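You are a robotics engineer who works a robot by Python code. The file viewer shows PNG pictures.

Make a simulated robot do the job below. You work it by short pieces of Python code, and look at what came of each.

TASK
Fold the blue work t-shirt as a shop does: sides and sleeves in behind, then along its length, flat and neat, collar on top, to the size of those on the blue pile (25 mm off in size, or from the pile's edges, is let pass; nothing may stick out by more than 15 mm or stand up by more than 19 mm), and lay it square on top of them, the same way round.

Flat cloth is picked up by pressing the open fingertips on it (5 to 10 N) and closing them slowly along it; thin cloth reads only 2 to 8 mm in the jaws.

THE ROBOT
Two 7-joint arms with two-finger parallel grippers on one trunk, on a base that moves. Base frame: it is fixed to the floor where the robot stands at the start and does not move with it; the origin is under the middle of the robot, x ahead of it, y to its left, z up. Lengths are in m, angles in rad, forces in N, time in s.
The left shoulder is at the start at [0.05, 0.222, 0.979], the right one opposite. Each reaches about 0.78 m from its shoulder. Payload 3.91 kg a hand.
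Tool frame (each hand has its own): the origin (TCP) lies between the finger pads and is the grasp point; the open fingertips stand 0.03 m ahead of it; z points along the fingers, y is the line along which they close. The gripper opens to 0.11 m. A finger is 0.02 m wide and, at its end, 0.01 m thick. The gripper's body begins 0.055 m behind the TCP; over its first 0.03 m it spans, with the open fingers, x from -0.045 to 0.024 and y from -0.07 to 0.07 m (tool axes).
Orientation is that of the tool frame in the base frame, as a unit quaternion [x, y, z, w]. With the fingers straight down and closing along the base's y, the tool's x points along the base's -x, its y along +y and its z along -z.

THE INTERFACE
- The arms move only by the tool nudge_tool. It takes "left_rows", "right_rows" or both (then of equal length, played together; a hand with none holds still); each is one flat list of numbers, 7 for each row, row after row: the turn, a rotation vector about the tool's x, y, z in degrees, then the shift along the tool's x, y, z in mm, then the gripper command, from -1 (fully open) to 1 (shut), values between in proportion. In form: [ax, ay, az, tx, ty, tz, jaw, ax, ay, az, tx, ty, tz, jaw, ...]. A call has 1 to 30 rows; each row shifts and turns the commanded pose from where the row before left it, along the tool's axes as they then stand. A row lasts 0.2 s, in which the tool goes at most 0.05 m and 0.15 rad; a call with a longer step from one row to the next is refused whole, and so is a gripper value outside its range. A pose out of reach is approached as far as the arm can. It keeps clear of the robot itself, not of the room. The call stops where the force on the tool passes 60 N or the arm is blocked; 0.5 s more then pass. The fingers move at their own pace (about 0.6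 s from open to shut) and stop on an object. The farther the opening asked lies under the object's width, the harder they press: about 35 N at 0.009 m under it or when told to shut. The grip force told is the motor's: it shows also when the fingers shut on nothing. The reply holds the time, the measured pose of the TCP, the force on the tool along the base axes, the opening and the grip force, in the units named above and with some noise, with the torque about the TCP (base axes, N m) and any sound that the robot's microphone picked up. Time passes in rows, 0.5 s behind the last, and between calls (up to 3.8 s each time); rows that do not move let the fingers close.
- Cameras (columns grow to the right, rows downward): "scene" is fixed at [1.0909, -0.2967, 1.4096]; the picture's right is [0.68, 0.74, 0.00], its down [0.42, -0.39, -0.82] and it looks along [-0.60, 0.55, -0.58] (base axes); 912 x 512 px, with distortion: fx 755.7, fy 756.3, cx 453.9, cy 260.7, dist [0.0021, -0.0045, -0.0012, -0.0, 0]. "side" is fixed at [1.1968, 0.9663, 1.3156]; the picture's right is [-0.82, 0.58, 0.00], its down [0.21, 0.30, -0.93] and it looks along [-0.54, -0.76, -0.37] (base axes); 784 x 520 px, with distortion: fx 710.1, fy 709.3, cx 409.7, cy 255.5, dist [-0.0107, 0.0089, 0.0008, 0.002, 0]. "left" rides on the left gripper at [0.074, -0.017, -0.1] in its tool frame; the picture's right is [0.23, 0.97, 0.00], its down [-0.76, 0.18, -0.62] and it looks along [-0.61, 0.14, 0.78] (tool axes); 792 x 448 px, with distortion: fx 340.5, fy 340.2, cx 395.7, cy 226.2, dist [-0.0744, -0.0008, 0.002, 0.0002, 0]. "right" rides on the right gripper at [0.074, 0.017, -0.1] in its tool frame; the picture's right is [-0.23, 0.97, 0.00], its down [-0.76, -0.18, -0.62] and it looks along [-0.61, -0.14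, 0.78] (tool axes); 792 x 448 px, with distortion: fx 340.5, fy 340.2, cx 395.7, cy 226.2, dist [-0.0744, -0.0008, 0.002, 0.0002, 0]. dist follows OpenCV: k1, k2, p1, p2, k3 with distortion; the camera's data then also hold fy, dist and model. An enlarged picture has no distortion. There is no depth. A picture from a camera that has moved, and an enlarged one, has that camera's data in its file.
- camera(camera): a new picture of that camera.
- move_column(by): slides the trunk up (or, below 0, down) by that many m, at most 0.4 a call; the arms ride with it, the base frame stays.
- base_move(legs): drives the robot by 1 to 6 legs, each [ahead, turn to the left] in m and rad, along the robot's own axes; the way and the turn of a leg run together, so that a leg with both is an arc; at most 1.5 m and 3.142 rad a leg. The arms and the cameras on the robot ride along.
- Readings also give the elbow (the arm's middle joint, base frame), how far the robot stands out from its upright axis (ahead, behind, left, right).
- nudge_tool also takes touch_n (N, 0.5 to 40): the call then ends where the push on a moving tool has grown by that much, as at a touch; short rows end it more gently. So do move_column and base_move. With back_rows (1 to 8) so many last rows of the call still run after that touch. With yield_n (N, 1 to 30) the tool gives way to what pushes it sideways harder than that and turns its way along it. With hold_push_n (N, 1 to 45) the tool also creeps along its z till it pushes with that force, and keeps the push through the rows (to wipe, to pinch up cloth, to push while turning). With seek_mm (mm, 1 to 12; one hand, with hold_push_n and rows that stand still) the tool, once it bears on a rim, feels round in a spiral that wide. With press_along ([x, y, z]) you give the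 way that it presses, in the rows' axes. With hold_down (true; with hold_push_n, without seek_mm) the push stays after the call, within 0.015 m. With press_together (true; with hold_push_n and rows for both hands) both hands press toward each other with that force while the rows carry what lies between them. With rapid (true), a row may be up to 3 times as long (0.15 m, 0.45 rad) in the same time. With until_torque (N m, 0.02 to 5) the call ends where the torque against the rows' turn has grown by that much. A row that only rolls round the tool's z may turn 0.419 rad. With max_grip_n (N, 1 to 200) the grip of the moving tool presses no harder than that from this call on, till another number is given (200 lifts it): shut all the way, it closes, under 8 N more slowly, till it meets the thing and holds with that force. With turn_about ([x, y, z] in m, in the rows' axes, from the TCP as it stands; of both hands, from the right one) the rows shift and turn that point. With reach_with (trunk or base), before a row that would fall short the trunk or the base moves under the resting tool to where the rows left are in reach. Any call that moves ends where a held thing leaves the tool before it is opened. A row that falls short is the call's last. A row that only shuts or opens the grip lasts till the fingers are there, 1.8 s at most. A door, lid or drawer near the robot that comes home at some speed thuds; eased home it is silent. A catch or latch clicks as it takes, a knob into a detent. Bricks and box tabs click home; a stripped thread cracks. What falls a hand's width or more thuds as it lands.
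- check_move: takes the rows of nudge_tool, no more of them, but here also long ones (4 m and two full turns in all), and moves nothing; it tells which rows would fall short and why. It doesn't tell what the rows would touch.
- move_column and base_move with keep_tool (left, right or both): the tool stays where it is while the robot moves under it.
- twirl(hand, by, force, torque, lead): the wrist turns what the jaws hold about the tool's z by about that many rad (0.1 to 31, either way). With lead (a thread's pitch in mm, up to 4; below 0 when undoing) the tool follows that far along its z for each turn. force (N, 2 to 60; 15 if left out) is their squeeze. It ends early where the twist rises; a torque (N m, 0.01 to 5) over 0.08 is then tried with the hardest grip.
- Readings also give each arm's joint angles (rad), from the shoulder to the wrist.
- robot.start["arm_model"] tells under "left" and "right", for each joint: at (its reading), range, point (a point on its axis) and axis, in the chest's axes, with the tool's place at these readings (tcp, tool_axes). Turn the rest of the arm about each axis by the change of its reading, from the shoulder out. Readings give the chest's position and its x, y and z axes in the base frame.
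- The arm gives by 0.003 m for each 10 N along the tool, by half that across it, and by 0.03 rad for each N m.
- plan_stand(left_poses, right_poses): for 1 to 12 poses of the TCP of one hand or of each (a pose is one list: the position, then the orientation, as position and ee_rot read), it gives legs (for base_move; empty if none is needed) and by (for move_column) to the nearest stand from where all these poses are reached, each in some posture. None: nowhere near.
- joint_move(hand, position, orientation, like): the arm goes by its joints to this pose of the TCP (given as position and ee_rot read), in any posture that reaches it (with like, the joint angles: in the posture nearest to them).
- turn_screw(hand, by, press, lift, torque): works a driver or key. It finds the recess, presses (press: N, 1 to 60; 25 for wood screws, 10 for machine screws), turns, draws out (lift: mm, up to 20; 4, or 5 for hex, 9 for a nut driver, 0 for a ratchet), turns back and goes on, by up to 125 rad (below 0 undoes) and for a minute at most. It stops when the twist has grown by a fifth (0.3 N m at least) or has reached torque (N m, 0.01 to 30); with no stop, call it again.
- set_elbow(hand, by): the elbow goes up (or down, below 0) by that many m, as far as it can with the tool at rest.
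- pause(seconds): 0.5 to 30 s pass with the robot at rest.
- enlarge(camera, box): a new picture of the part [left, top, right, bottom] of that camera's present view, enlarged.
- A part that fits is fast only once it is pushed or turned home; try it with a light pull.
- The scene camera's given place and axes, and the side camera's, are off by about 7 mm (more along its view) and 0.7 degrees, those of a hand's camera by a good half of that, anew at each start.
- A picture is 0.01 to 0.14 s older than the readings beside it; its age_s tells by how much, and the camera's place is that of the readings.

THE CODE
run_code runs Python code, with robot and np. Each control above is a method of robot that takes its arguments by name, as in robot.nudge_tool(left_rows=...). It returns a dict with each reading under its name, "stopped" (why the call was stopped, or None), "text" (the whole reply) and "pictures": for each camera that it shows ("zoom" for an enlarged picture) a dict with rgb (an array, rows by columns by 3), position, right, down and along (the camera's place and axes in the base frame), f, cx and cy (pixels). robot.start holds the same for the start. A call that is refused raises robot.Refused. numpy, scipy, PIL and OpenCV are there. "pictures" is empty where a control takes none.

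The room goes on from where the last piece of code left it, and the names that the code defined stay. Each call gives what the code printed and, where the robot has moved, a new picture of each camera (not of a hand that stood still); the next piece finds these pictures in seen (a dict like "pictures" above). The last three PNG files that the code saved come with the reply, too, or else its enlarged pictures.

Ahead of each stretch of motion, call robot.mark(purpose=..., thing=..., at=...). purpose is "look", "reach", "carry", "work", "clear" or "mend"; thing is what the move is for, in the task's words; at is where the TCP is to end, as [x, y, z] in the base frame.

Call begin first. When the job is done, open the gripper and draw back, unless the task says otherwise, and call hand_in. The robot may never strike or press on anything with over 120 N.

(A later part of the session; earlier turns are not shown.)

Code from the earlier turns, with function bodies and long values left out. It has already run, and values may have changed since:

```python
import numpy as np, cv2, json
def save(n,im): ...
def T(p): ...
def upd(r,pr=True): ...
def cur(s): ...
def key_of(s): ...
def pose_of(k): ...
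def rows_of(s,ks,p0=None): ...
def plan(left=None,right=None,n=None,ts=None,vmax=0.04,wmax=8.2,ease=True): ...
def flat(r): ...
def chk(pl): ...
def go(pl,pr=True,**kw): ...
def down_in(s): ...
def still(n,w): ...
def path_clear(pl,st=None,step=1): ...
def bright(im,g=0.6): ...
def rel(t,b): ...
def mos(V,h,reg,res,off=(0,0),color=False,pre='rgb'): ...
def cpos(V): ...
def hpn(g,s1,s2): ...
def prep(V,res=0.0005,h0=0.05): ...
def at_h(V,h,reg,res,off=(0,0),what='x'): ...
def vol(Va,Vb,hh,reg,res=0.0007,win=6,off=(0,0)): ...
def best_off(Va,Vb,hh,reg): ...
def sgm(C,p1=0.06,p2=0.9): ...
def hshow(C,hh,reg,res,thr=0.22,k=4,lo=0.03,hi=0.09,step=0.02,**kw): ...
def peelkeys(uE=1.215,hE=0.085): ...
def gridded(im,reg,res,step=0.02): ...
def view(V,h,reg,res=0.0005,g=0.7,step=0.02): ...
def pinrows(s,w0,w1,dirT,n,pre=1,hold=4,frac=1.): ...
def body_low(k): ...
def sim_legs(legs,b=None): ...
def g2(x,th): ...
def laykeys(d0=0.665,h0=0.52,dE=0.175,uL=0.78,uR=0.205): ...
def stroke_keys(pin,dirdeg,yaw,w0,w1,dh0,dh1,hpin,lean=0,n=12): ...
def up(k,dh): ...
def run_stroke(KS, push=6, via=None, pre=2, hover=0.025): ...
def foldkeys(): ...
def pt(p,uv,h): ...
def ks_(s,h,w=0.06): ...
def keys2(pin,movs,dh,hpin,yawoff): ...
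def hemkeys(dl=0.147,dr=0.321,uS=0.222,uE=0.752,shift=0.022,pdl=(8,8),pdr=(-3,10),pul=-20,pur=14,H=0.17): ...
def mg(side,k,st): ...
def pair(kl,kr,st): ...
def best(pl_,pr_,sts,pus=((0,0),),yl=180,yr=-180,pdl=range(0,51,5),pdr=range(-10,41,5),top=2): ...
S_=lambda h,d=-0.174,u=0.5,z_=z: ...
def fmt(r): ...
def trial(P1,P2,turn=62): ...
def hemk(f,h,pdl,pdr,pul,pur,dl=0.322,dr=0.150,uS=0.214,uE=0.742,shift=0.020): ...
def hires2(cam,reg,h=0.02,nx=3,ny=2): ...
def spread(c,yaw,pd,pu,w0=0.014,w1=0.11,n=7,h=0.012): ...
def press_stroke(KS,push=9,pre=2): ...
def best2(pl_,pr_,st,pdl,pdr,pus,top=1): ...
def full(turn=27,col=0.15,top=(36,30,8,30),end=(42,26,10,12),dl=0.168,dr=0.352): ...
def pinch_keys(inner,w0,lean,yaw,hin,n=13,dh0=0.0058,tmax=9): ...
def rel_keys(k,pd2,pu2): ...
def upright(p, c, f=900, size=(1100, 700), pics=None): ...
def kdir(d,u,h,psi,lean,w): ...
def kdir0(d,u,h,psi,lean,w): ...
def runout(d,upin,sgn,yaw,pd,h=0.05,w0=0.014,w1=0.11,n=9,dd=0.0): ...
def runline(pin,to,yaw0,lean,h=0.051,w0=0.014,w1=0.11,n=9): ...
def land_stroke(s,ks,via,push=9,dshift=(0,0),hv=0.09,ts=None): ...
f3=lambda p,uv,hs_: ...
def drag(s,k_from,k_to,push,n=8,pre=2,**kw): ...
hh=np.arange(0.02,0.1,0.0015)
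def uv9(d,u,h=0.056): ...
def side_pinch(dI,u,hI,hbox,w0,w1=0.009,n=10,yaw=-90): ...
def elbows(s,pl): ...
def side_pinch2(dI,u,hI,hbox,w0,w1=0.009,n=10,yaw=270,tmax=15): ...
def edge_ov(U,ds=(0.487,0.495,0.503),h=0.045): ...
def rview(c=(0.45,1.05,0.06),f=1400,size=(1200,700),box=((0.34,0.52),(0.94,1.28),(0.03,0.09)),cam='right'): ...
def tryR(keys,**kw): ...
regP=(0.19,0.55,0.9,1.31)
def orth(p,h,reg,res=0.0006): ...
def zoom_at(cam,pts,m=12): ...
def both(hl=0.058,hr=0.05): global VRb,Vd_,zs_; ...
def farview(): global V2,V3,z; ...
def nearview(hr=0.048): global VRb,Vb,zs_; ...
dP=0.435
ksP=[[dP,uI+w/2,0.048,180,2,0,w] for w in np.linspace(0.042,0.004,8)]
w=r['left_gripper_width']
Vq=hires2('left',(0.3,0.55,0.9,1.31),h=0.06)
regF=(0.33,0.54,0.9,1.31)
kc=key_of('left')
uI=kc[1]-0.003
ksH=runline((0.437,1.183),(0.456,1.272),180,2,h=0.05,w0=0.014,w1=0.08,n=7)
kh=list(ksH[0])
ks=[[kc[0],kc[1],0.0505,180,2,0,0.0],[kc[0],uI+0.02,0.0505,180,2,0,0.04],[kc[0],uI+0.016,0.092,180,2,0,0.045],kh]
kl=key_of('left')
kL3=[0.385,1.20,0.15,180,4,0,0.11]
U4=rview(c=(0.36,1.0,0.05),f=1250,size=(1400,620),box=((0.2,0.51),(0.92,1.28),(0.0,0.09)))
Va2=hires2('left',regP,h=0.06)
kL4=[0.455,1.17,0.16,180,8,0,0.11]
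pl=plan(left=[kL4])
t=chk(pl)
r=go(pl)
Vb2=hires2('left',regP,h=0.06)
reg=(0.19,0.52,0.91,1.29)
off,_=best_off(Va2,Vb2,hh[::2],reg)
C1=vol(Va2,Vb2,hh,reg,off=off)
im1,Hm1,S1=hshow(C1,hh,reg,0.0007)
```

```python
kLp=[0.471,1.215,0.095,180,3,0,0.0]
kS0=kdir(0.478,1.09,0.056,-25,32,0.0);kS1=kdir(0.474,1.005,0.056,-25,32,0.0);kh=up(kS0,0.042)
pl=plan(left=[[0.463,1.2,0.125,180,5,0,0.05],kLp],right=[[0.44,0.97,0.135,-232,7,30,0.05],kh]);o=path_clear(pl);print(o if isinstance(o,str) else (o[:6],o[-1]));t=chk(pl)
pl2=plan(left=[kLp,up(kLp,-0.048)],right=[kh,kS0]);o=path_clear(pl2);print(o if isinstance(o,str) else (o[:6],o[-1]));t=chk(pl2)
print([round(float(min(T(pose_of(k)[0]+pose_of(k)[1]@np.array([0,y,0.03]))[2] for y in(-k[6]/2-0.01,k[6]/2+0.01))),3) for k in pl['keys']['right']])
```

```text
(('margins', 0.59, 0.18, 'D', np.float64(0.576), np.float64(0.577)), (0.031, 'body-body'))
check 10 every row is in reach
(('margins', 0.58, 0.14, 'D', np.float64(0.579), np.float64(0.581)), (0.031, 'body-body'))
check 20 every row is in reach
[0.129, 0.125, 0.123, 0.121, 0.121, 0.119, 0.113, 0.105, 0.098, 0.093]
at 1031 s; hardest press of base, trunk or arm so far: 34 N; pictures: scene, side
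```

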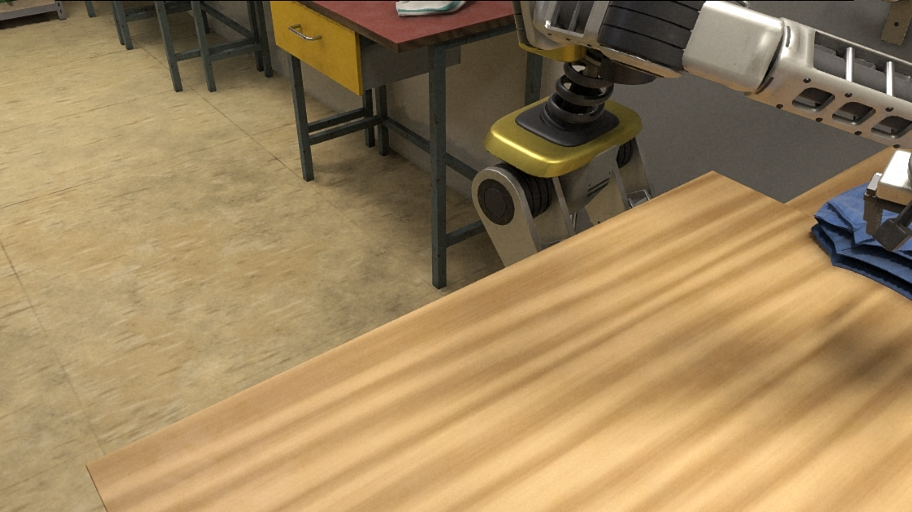

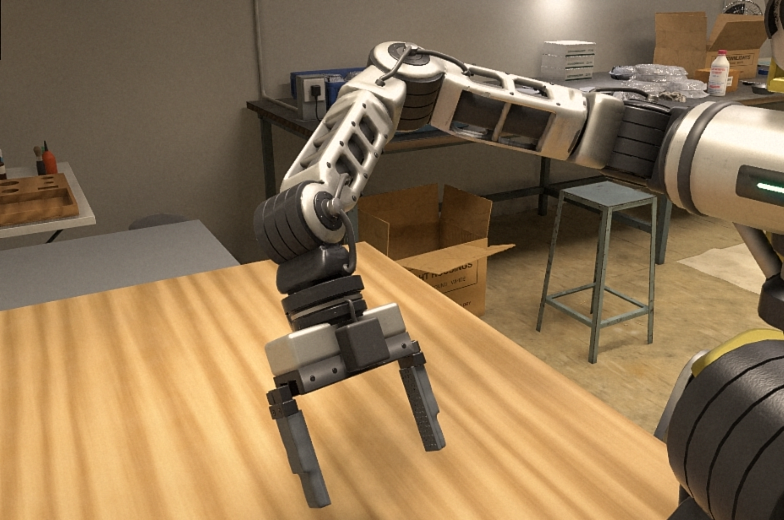

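```python
kLp=[0.471,1.232,0.095,180,5,0,0.0]
kS0=kdir(0.478,1.08,0.056,-25,32,0.0);kS1=kdir(0.474,1.005,0.056,-25,32,0.0);kh=up(kS0,0.042)
pl=plan(left=[[0.463,1.21,0.125,180,6,0,0.05],kLp],right=[[0.44,0.97,0.135,-232,7,30,0.05],kh]);o=path_clear(pl);print(o[:6],o[-1]);t=chk(pl);assert 'every row' in t and o[-1][0]>0.045
robot.mark(purpose='mend',thing='far edge of the blue work t-shirt',at=[float(x) for x in pose_of(kS0)[0]])
r=go(pl,pr=False);print(r['stopped'])
kp=up(kLp,-0.045)
robot.mark(purpose='mend',thing='hold the blue work t-shirt down near its fold',at=[float(x) for x in pose_of(kp)[0]])
r=go(plan(left=[kp],n=4),pr=False);print(r['stopped'])
r=upd(robot.nudge_tool(left_rows=still(4,0.0),hold_push_n=14,press_along=down_in('left'),hold_down=True))
robot.mark(purpose='mend',thing='press the far edge of the blue work t-shirt flat',at=[float(x) for x in pose_of(kS1)[0]])
ks=[list(np.array(kS0)+(np.array(kS1)-np.array(kS0))*f) for f in np.linspace(0,1,10)]
r=press_stroke({'right':ks},push=8)
farview()
```

```text
('margins', 0.63, 0.24, 'D', np.float64(0.572), np.float64(0.571)) (0.058, 'body-body')
check 10 every row is in reach
None
None
t 1035.2 stopped None base [-0.125  0.873  7.58 ] chest z 1.1277
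  left tip [0.4711 1.2323 0.0467] w 0.0 g 27.6 F [-2.6, 1.8, 11.8] q [1.517, 0.33, -1.803, 0.476, -1.377, 1.325, 0.003]
  right tip [0.4772 1.0799 0.0988] w 0.0 g 25.5 F [-1.9, 0.4, 0.6] q [1.604, -0.204, -1.967, 0.552, -1.009, 0.86, 1.196]
t 1040.1 stopped None base [-0.125  0.873  7.58 ] chest z 1.1276
  left tip [0.471  1.2315 0.0465] w 0.0 g 27.4 F [-1.6, 0.7, 14.4] q [1.517, 0.332, -1.801, 0.482, -1.377, 1.321, 0.007]
  right tip [0.4739 1.0086 0.0543] w 0.0 g 25.3 F [-0.4, 7.5, 8.0] q [1.607, 0.08, -2.032, 0.948, -1.084, 0.667, 1.267]
at 1042 s; hardest press of base, trunk or arm so far: 34 N; pictures: scene, right, left, side, o.png, z.png
```

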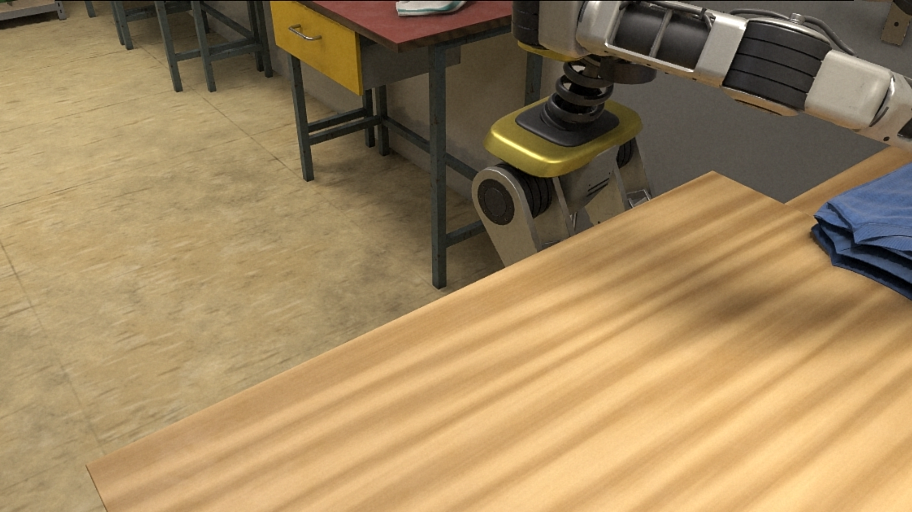

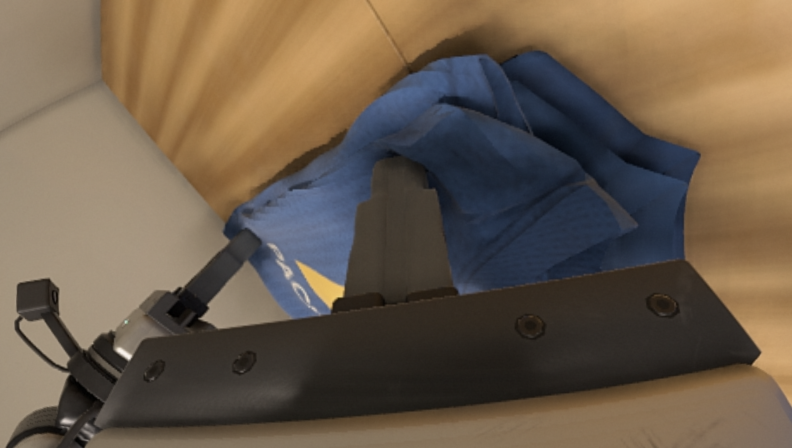

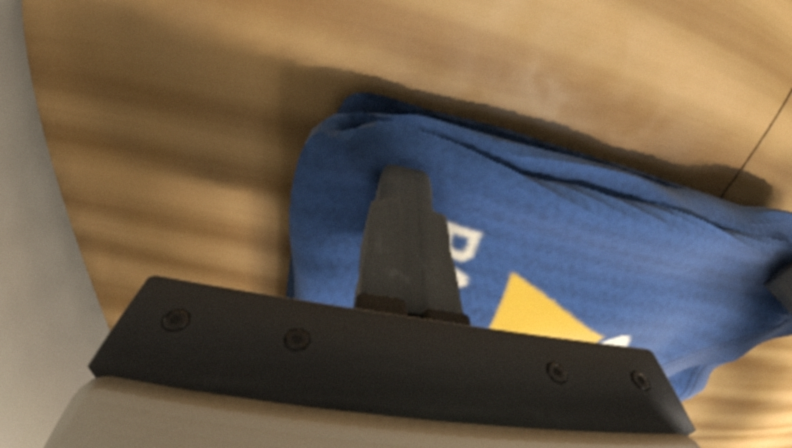

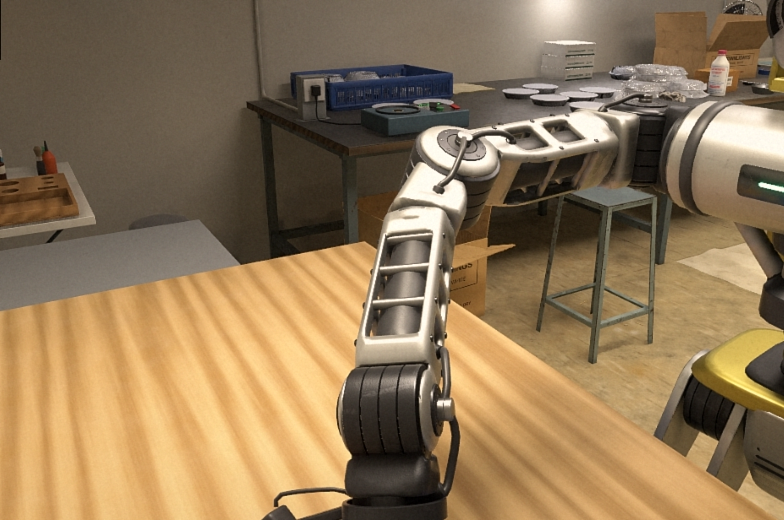

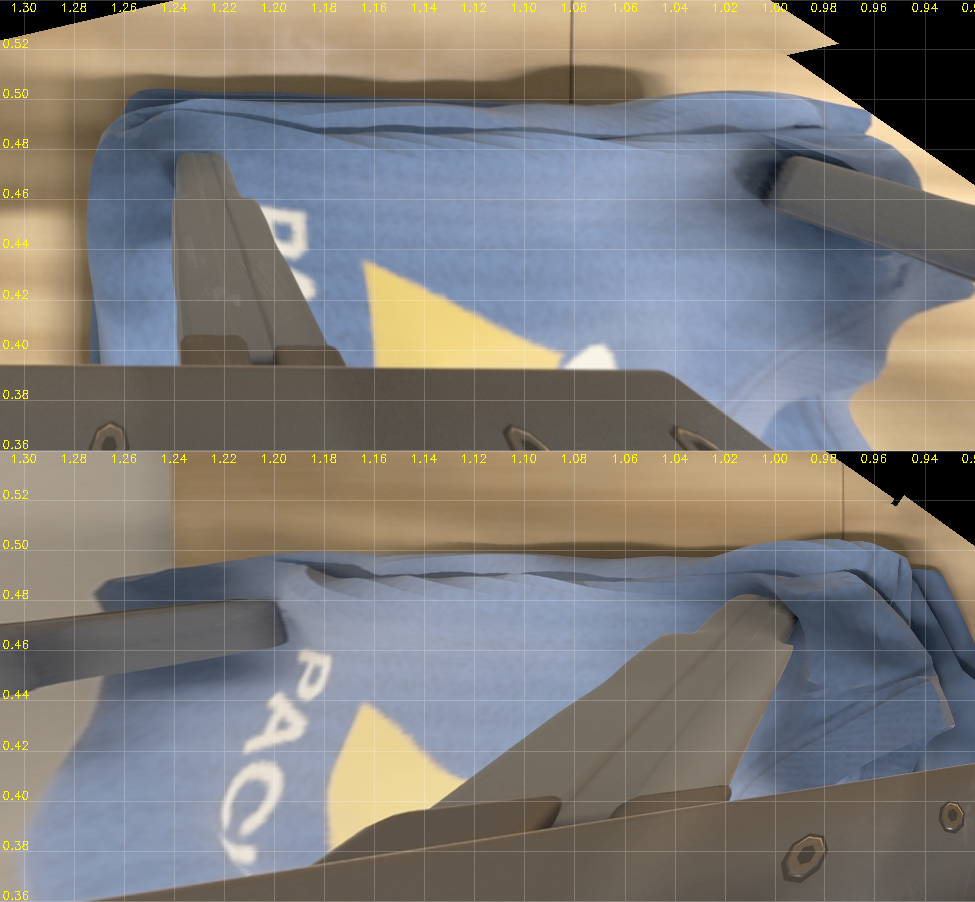

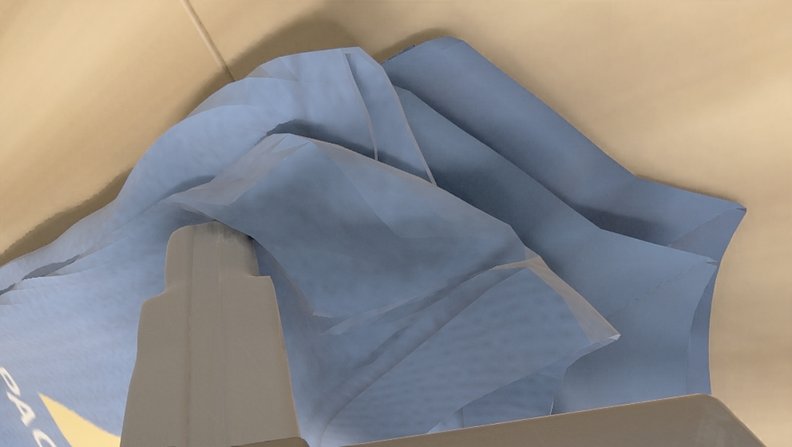

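```python
k0=np.array(kS1);k0[2]=key_of('right')[2];k1=k0.copy();k1[1]-=0.028;k1[0]-=0.007
robot.mark(purpose='mend',thing='press the far shoulder of the blue work t-shirt flat',at=[float(x) for x in pose_of(k1)[0]])
r=drag('right',k0,k1,10,n=6,pre=1,hold_down=True)
farview()
```

```text
t 1044.0 stopped None base [-0.125  0.873  7.58 ] chest z 1.1276
  left tip [0.471  1.2312 0.0466] w 0.0 g 27.0 F [-1.7, 0.3, 13.8] q [1.517, 0.332, -1.801, 0.482, -1.377, 1.321, 0.005]
  right tip [0.4676 0.9792 0.0506] w 0.0 g 25.4 F [0.8, 4.5, 6.9] q [1.641, 0.178, -2.065, 1.089, -1.114, 0.623, 1.3]
at 1044 s; hardest press of base, trunk or arm so far: 34 N; pictures: scene, right, side, o.png, z.png
```

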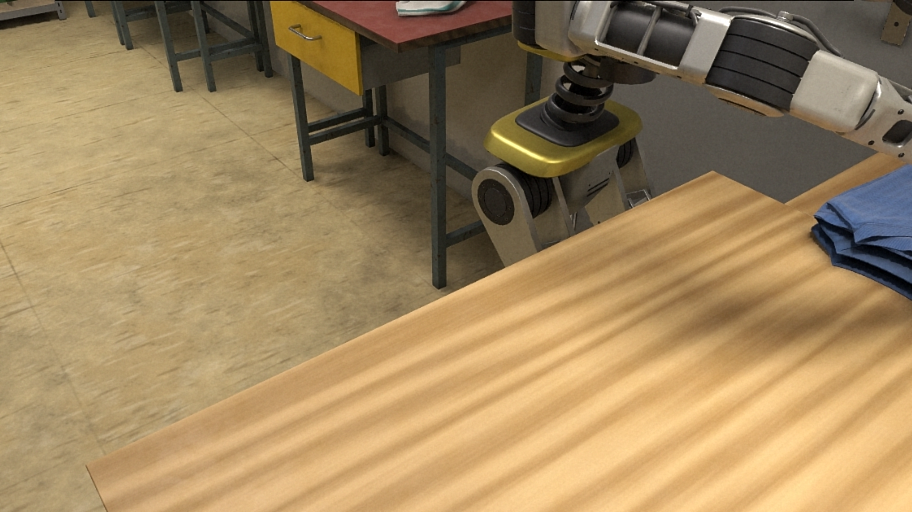

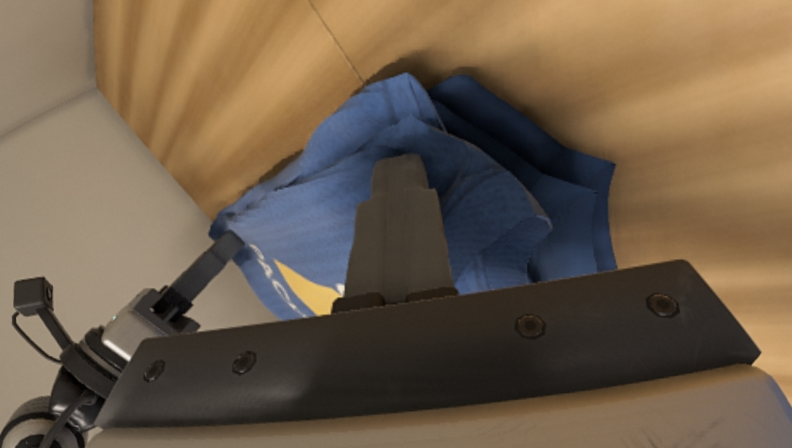

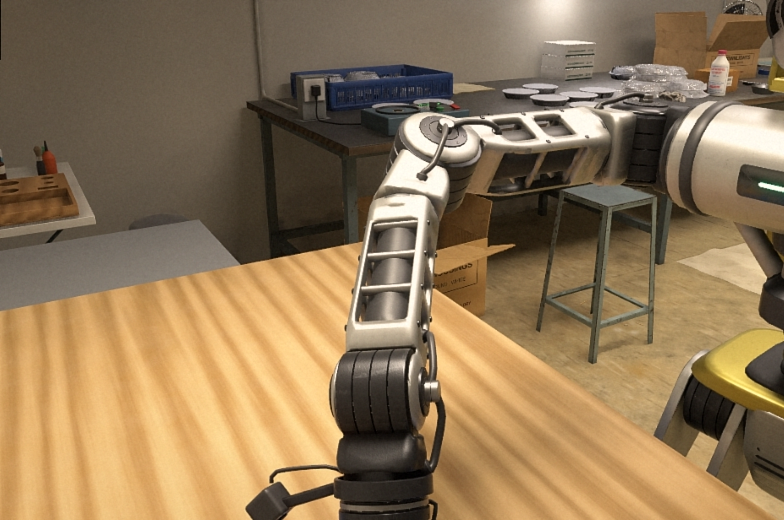

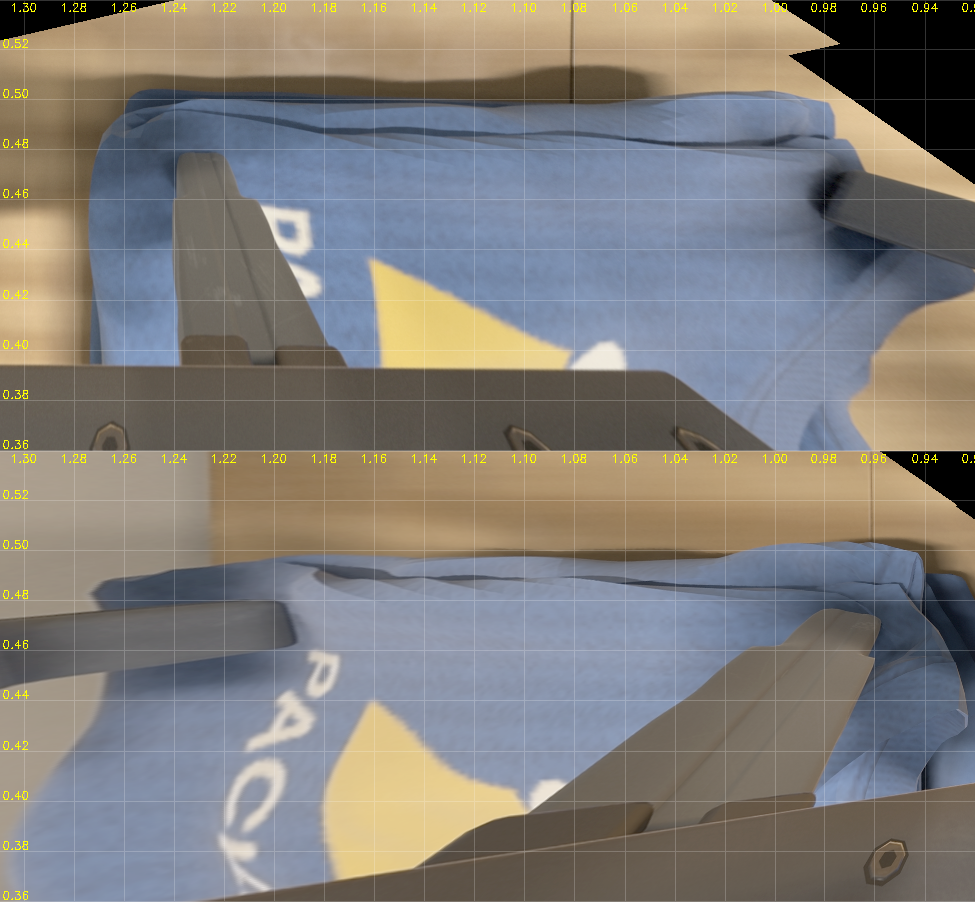

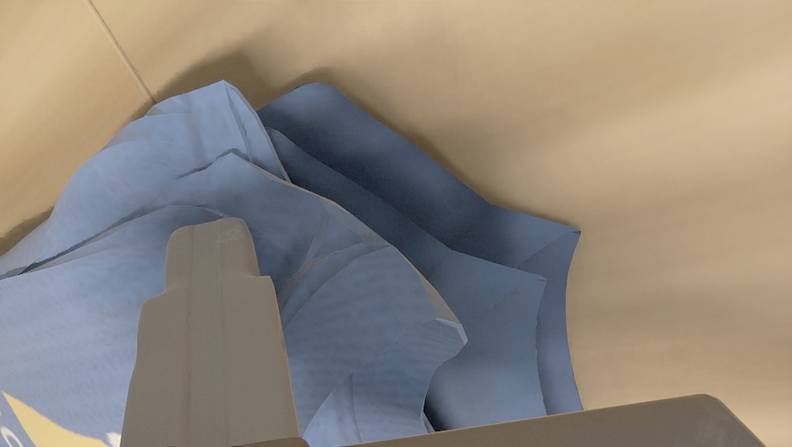

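```python
kl=key_of('left')
kA=np.array([0.476,1.092,0.052,180,6,-10,0.0]);kB=np.array([0.477,1.19,0.05,180,6,-3,0.0]);kC=np.array([0.476,1.258,0.05,180,7,2,0.0])
pl=plan(left=[up(kl,0.045),up(kA,0.043),kA,kB,kC],n=30);o=path_clear(pl);print(o if isinstance(o,str) else (o[:6],o[-1]));t=chk(pl)
```

```text
(('margins', 0.65, 0.66, 'D', np.float64(0.577), np.float64(0.517)), (0.04, 'body-body'))
check 30 every row is in reach
at 1044 s; hardest press of base, trunk or arm so far: 34 N; pictures: scene, side
```

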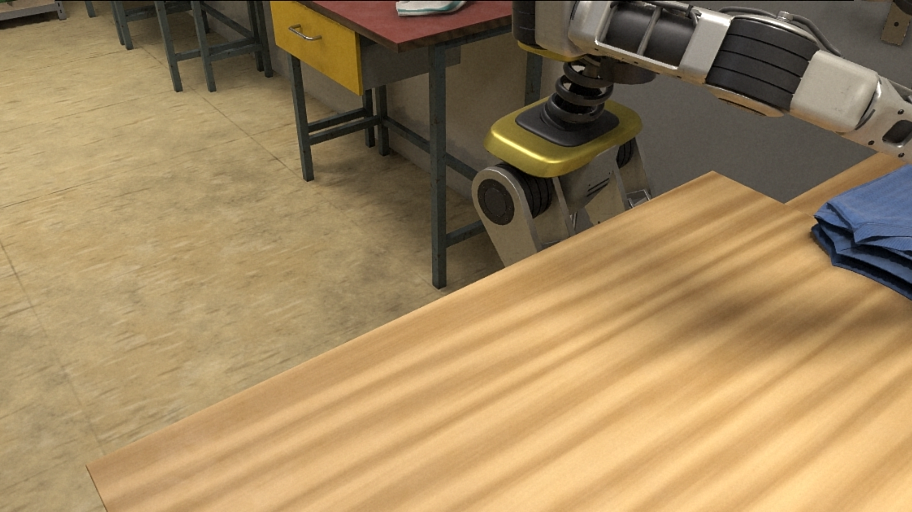

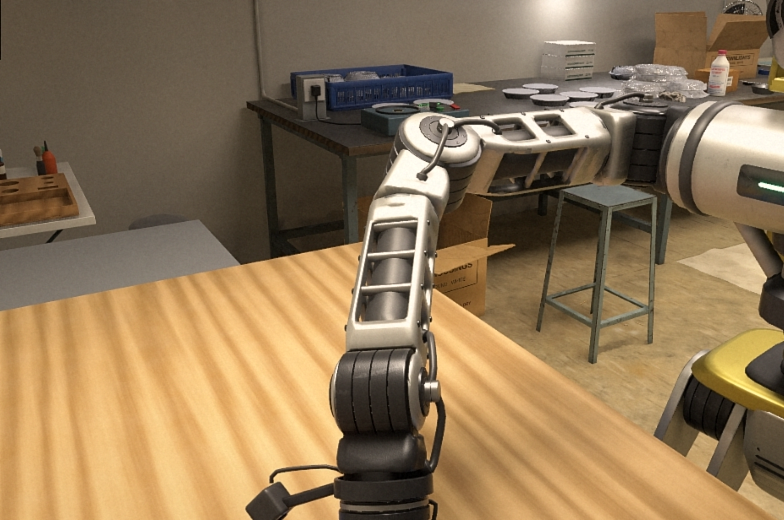

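```python
robot.mark(purpose='mend',thing='hold the far shoulder of the blue work t-shirt',at=[float(x) for x in cur('right')[0]])
r=upd(robot.nudge_tool(right_rows=still(3,0.0),hold_push_n=15,press_along=down_in('right'),hold_down=True))
kM=kA+(kB-kA)*0.5
ks=[list(kA+(kM-kA)*f) for f in np.linspace(0,1,7)]
robot.mark(purpose='mend',thing='press the far edge of the blue work t-shirt flat',at=[float(x) for x in pose_of(kM)[0]])
r=land_stroke('left',ks,[up(kl,0.045)],push=7,hv=0.095)
farview()
```

```text
t 1044.8 stopped None base [-0.125  0.873  7.58 ] chest z 1.1277
  left tip [0.471  1.2312 0.0467] w 0.0 g 27.4 F [-0.9, 0.4, 13.1] q [1.515, 0.332, -1.801, 0.482, -1.377, 1.319, 0.005]
  right tip [0.4677 0.9795 0.0498] w 0.0 g 25.0 F [0.3, 2.9, 14.1] q [1.635, 0.178, -2.065, 1.089, -1.117, 0.614, 1.3]
t 1051.2 stopped None base [-0.125  0.873  7.58 ] chest z 1.1276
  left tip [0.4773 1.1366 0.0491] w 0.0 g 27.3 F [-2.2, -3.0, 6.5] q [1.511, 0.291, -1.733, 0.627, -1.347, 1.288, 0.173]
  right tip [0.468  0.9794 0.0497] w 0.0 g 25.6 F [0.0, 2.9, 14.6] q [1.635, 0.18, -2.065, 1.089, -1.117, 0.614, 1.299]
at 1051 s; hardest press of base, trunk or arm so far: 34 N; pictures: scene, left, side, o.png, z.png
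```

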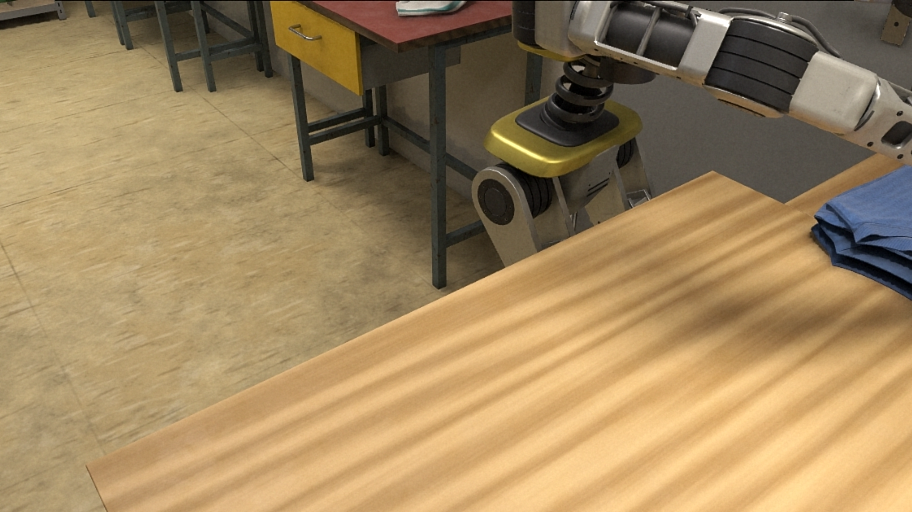

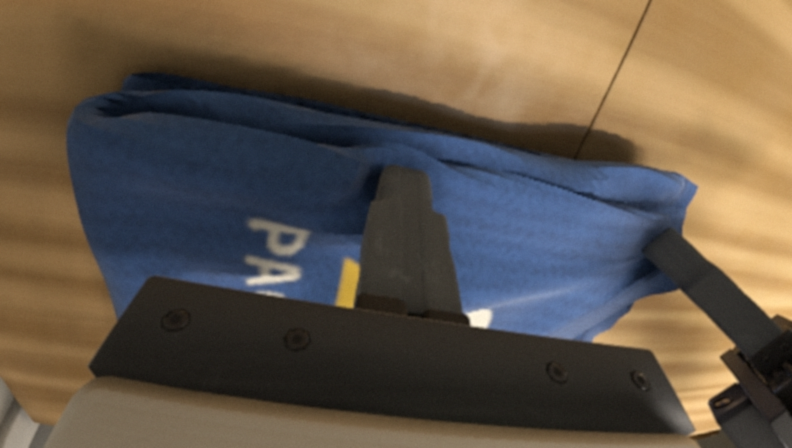

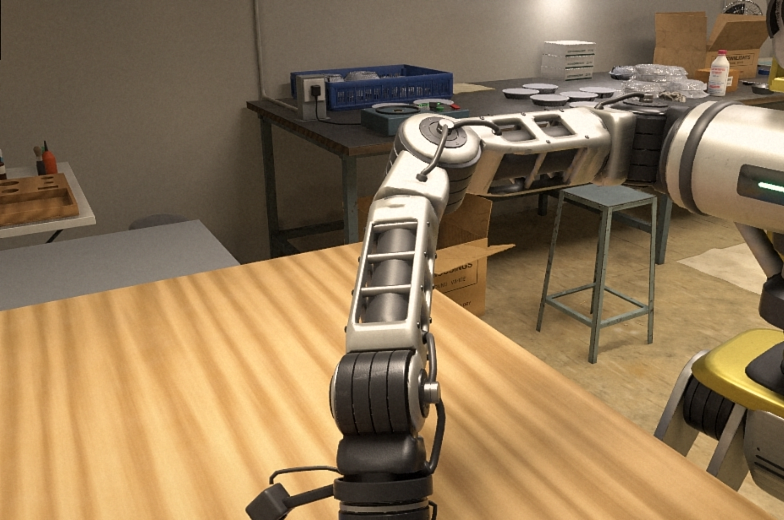

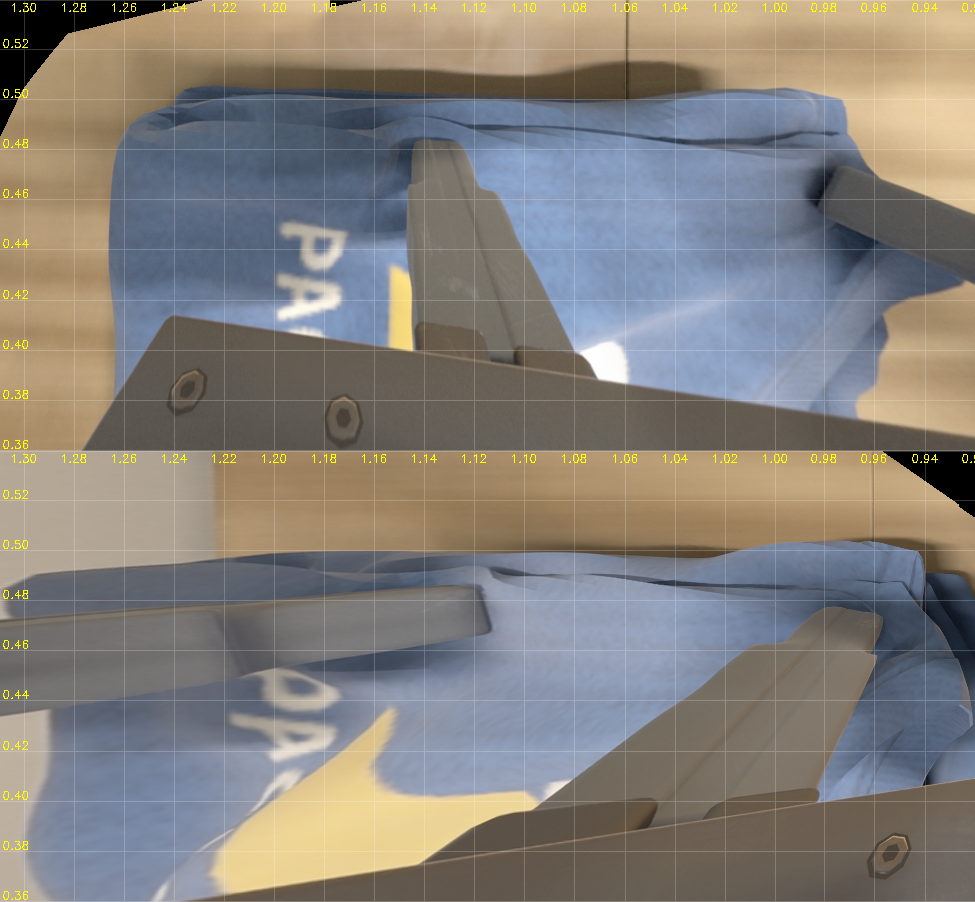

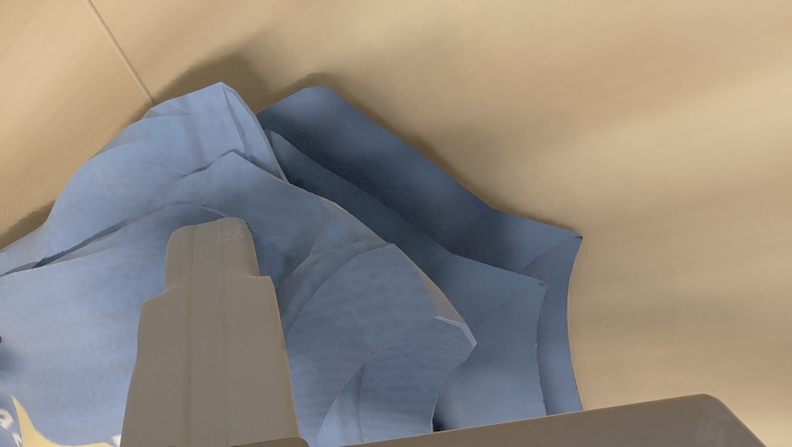

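```python
h0=key_of('left')[2]
kM2=kM.copy();kM2[2]=h0;kB2=kB.copy();kB2[2]=h0;kB2[0]=0.4765;kC2=kC.copy();kC2[2]=h0;kC2[0]=0.4745;kC2[1]=1.262
ks=[list(kM2+(kB2-kM2)*f) for f in np.linspace(0,1,6)]+[list(kB2+(kC2-kB2)*f) for f in np.linspace(0,1,9)[1:]]
rows=still(1,0.0)+flat(rows_of('left',ks[1:],pose_of(ks[0])))+still(1,0.0)
robot.mark(purpose='mend',thing='press the far edge of the blue work t-shirt flat',at=[float(x) for x in pose_of(kC2)[0]])
r=upd(robot.nudge_tool(left_rows=rows,hold_push_n=8,press_along=down_in('left')))
farview()
```

```text
t 1054.3 stopped None base [-0.125  0.873  7.58 ] chest z 1.1276
  left tip [0.4751 1.2587 0.0476] w 0.0 g 27.3 F [-0.6, -2.3, 6.0] q [1.504, 0.342, -1.772, 0.422, -1.412, 1.3, -0.061]
  right tip [0.468  0.9795 0.0497] w 0.0 g 25.4 F [-0.4, 3.0, 14.9] q [1.637, 0.18, -2.065, 1.089, -1.117, 0.614, 1.3]
at 1054 s; hardest press of base, trunk or arm so far: 34 N; pictures: scene, left, side, o.png, z.png
```

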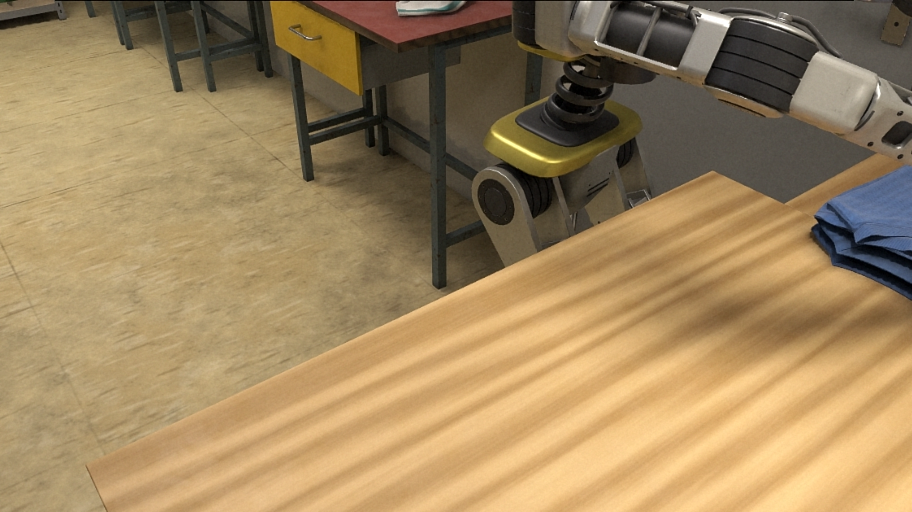

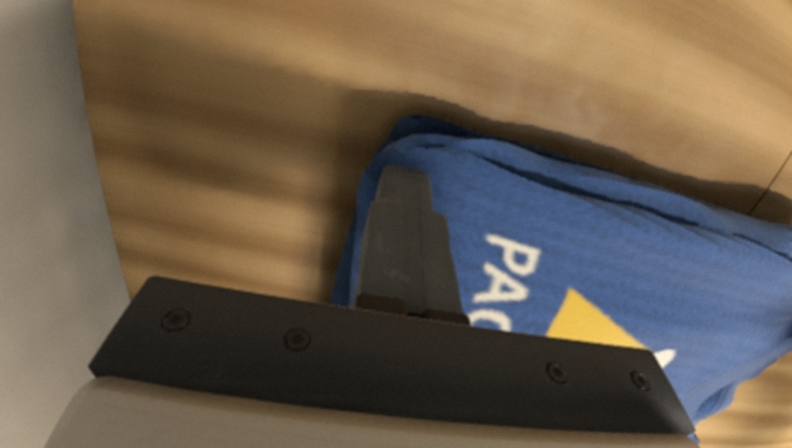

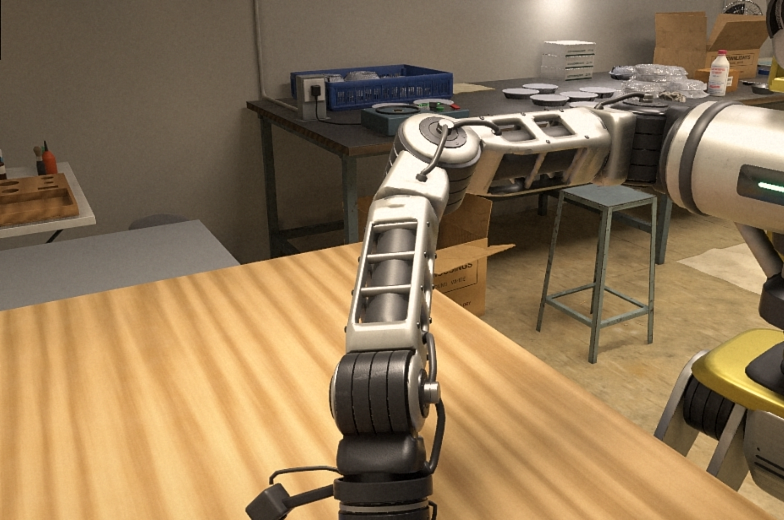

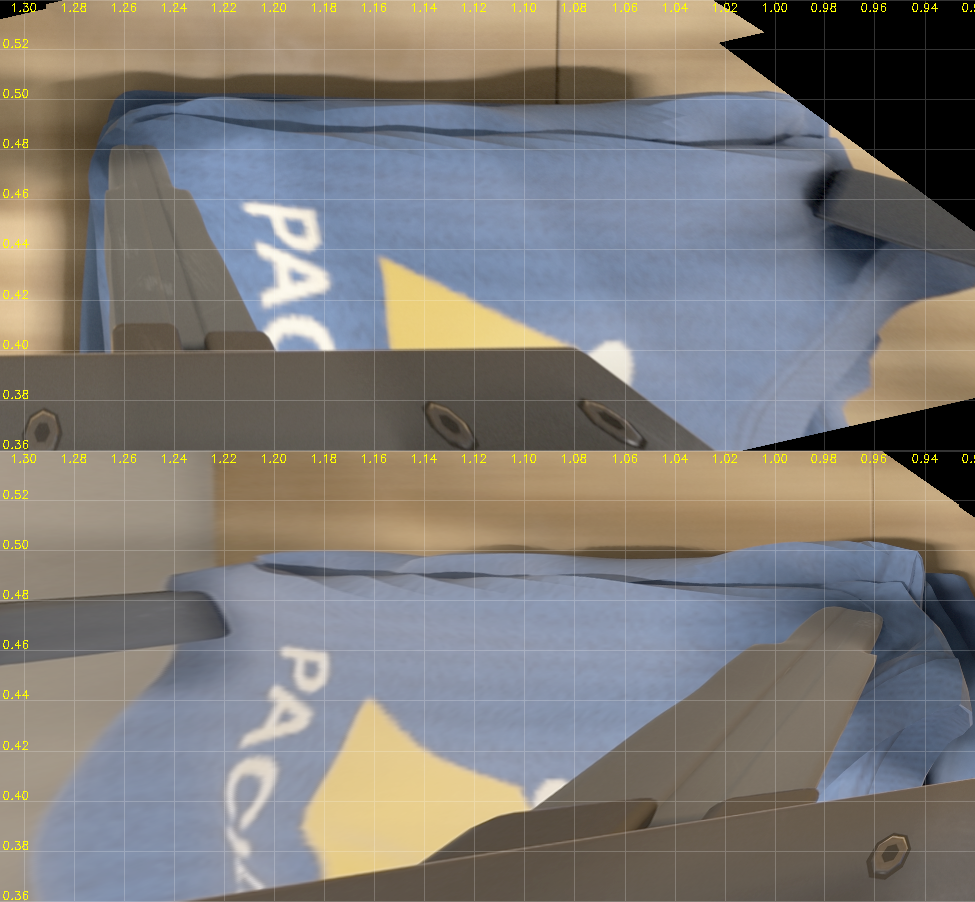

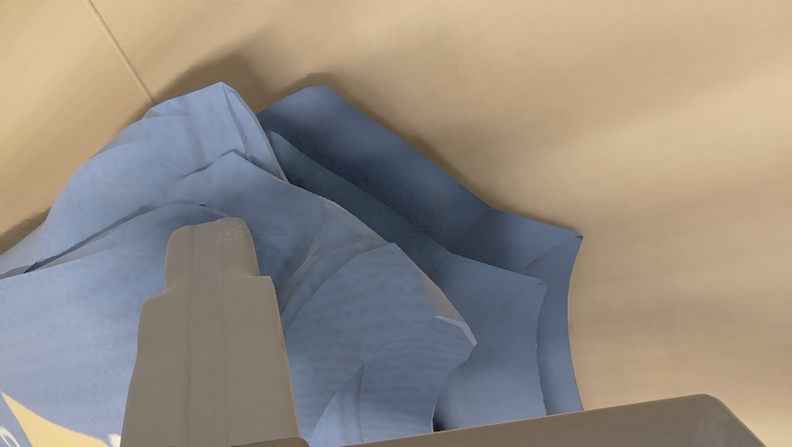

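```python
kl=key_of('left');kr=key_of('right')
kL4=[0.462,1.19,0.165,180,9,0,0.11];kR=kdir(0.47,0.85,0.12,-12,50,0.11)
pl=plan(left=[up(kl,0.045),[0.468,1.225,0.135,180,8,1,0.055],kL4],right=[up(kr,0.045),kdir(0.47,0.92,0.12,-18,41,0.04),kR]);o=path_clear(pl);print(o[:6],o[-1]);t=chk(pl);assert 'every row' in t
robot.mark(purpose='clear',thing='the blue work t-shirt',at=[float(x) for x in pose_of(kL4)[0]])
r=go(pl)
Vb2=hires2('left',regP,h=0.06)
kL5=[0.39,1.2,0.195,180,8,0,0.11]
pl=plan(left=[kL5]);t=chk(pl);assert 'every row' in t
robot.mark(purpose='clear',thing='the blue work t-shirt',at=[float(x) for x in pose_of(kL5)[0]])
r=go(pl)
Va2=hires2('left',regP,h=0.06)
reg=(0.19,0.52,0.91,1.29)
for V_ in(Va2,Vb2): prep(V_,h0=0.06)
off,_=best_off(Va2,Vb2,hh[::2],reg);print(off)
C1=vol(Va2,Vb2,hh,reg,off=off);im1,Hm1,S1=hshow(C1,hh,reg,0.0007);save('h.png',im1)
save('o.png',gridded(bright(mos(Vb2,0.056,reg,0.0004).astype(np.uint8)),reg,0.0004));print(T(Vb2['base']['position']),T(Va2['base']['position']))
U6=rview(c=(0.41,1.02,0.055),f=1400,size=(1300,700),box=((0.25,0.52),(0.92,1.28),(0.0,0.09)));save('r.png',bright(U6['rgb']))
```

```text
('margins', 0.63, 0.77, 'D', np.float64(0.575), np.float64(0.515)) (0.184, 'body-body')
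check 8 every row is in reach
t 1057.1 stopped None base [-0.125  0.873  7.58 ] chest z 1.1276
  left tip [0.462  1.1925 0.1616] w 0.11 g 0.2 F [-0.8, 0.8, -0.7] q [1.747, 0.468, -1.759, 0.89, -1.435, 1.442, 0.286]
  right tip [0.469  0.8489 0.1125] w 0.1097 g 0.0 F [-3.3, 1.9, 0.7] q [1.51, 0.707, -1.707, 1.304, -0.876, 0.775, 0.592]
check 2 every row is in reach
t 1058.0 stopped None base [-0.125  0.873  7.58 ] chest z 1.1276
  left tip [0.3905 1.1995 0.1957] w 0.11 g 0.1 F [-0.2, 1.2, -0.4] q [1.859, 0.731, -1.745, 1.339, -1.433, 1.508, 0.461]
  right tip [0.469  0.8483 0.1118] w 0.1097 g 0.0 F [-2.6, 1.6, 1.5] q [1.508, 0.709, -1.707, 1.304, -0.876, 0.775, 0.59]
[0.00008717 0.00074492]
[0.51431752 1.20982687 0.3019    ] [0.44391419 1.21806532 0.3355    ]
at 1058 s; hardest press of base, trunk or arm so far: 34 N; pictures: scene, right, left, side, h.png, o.png, r.png
```

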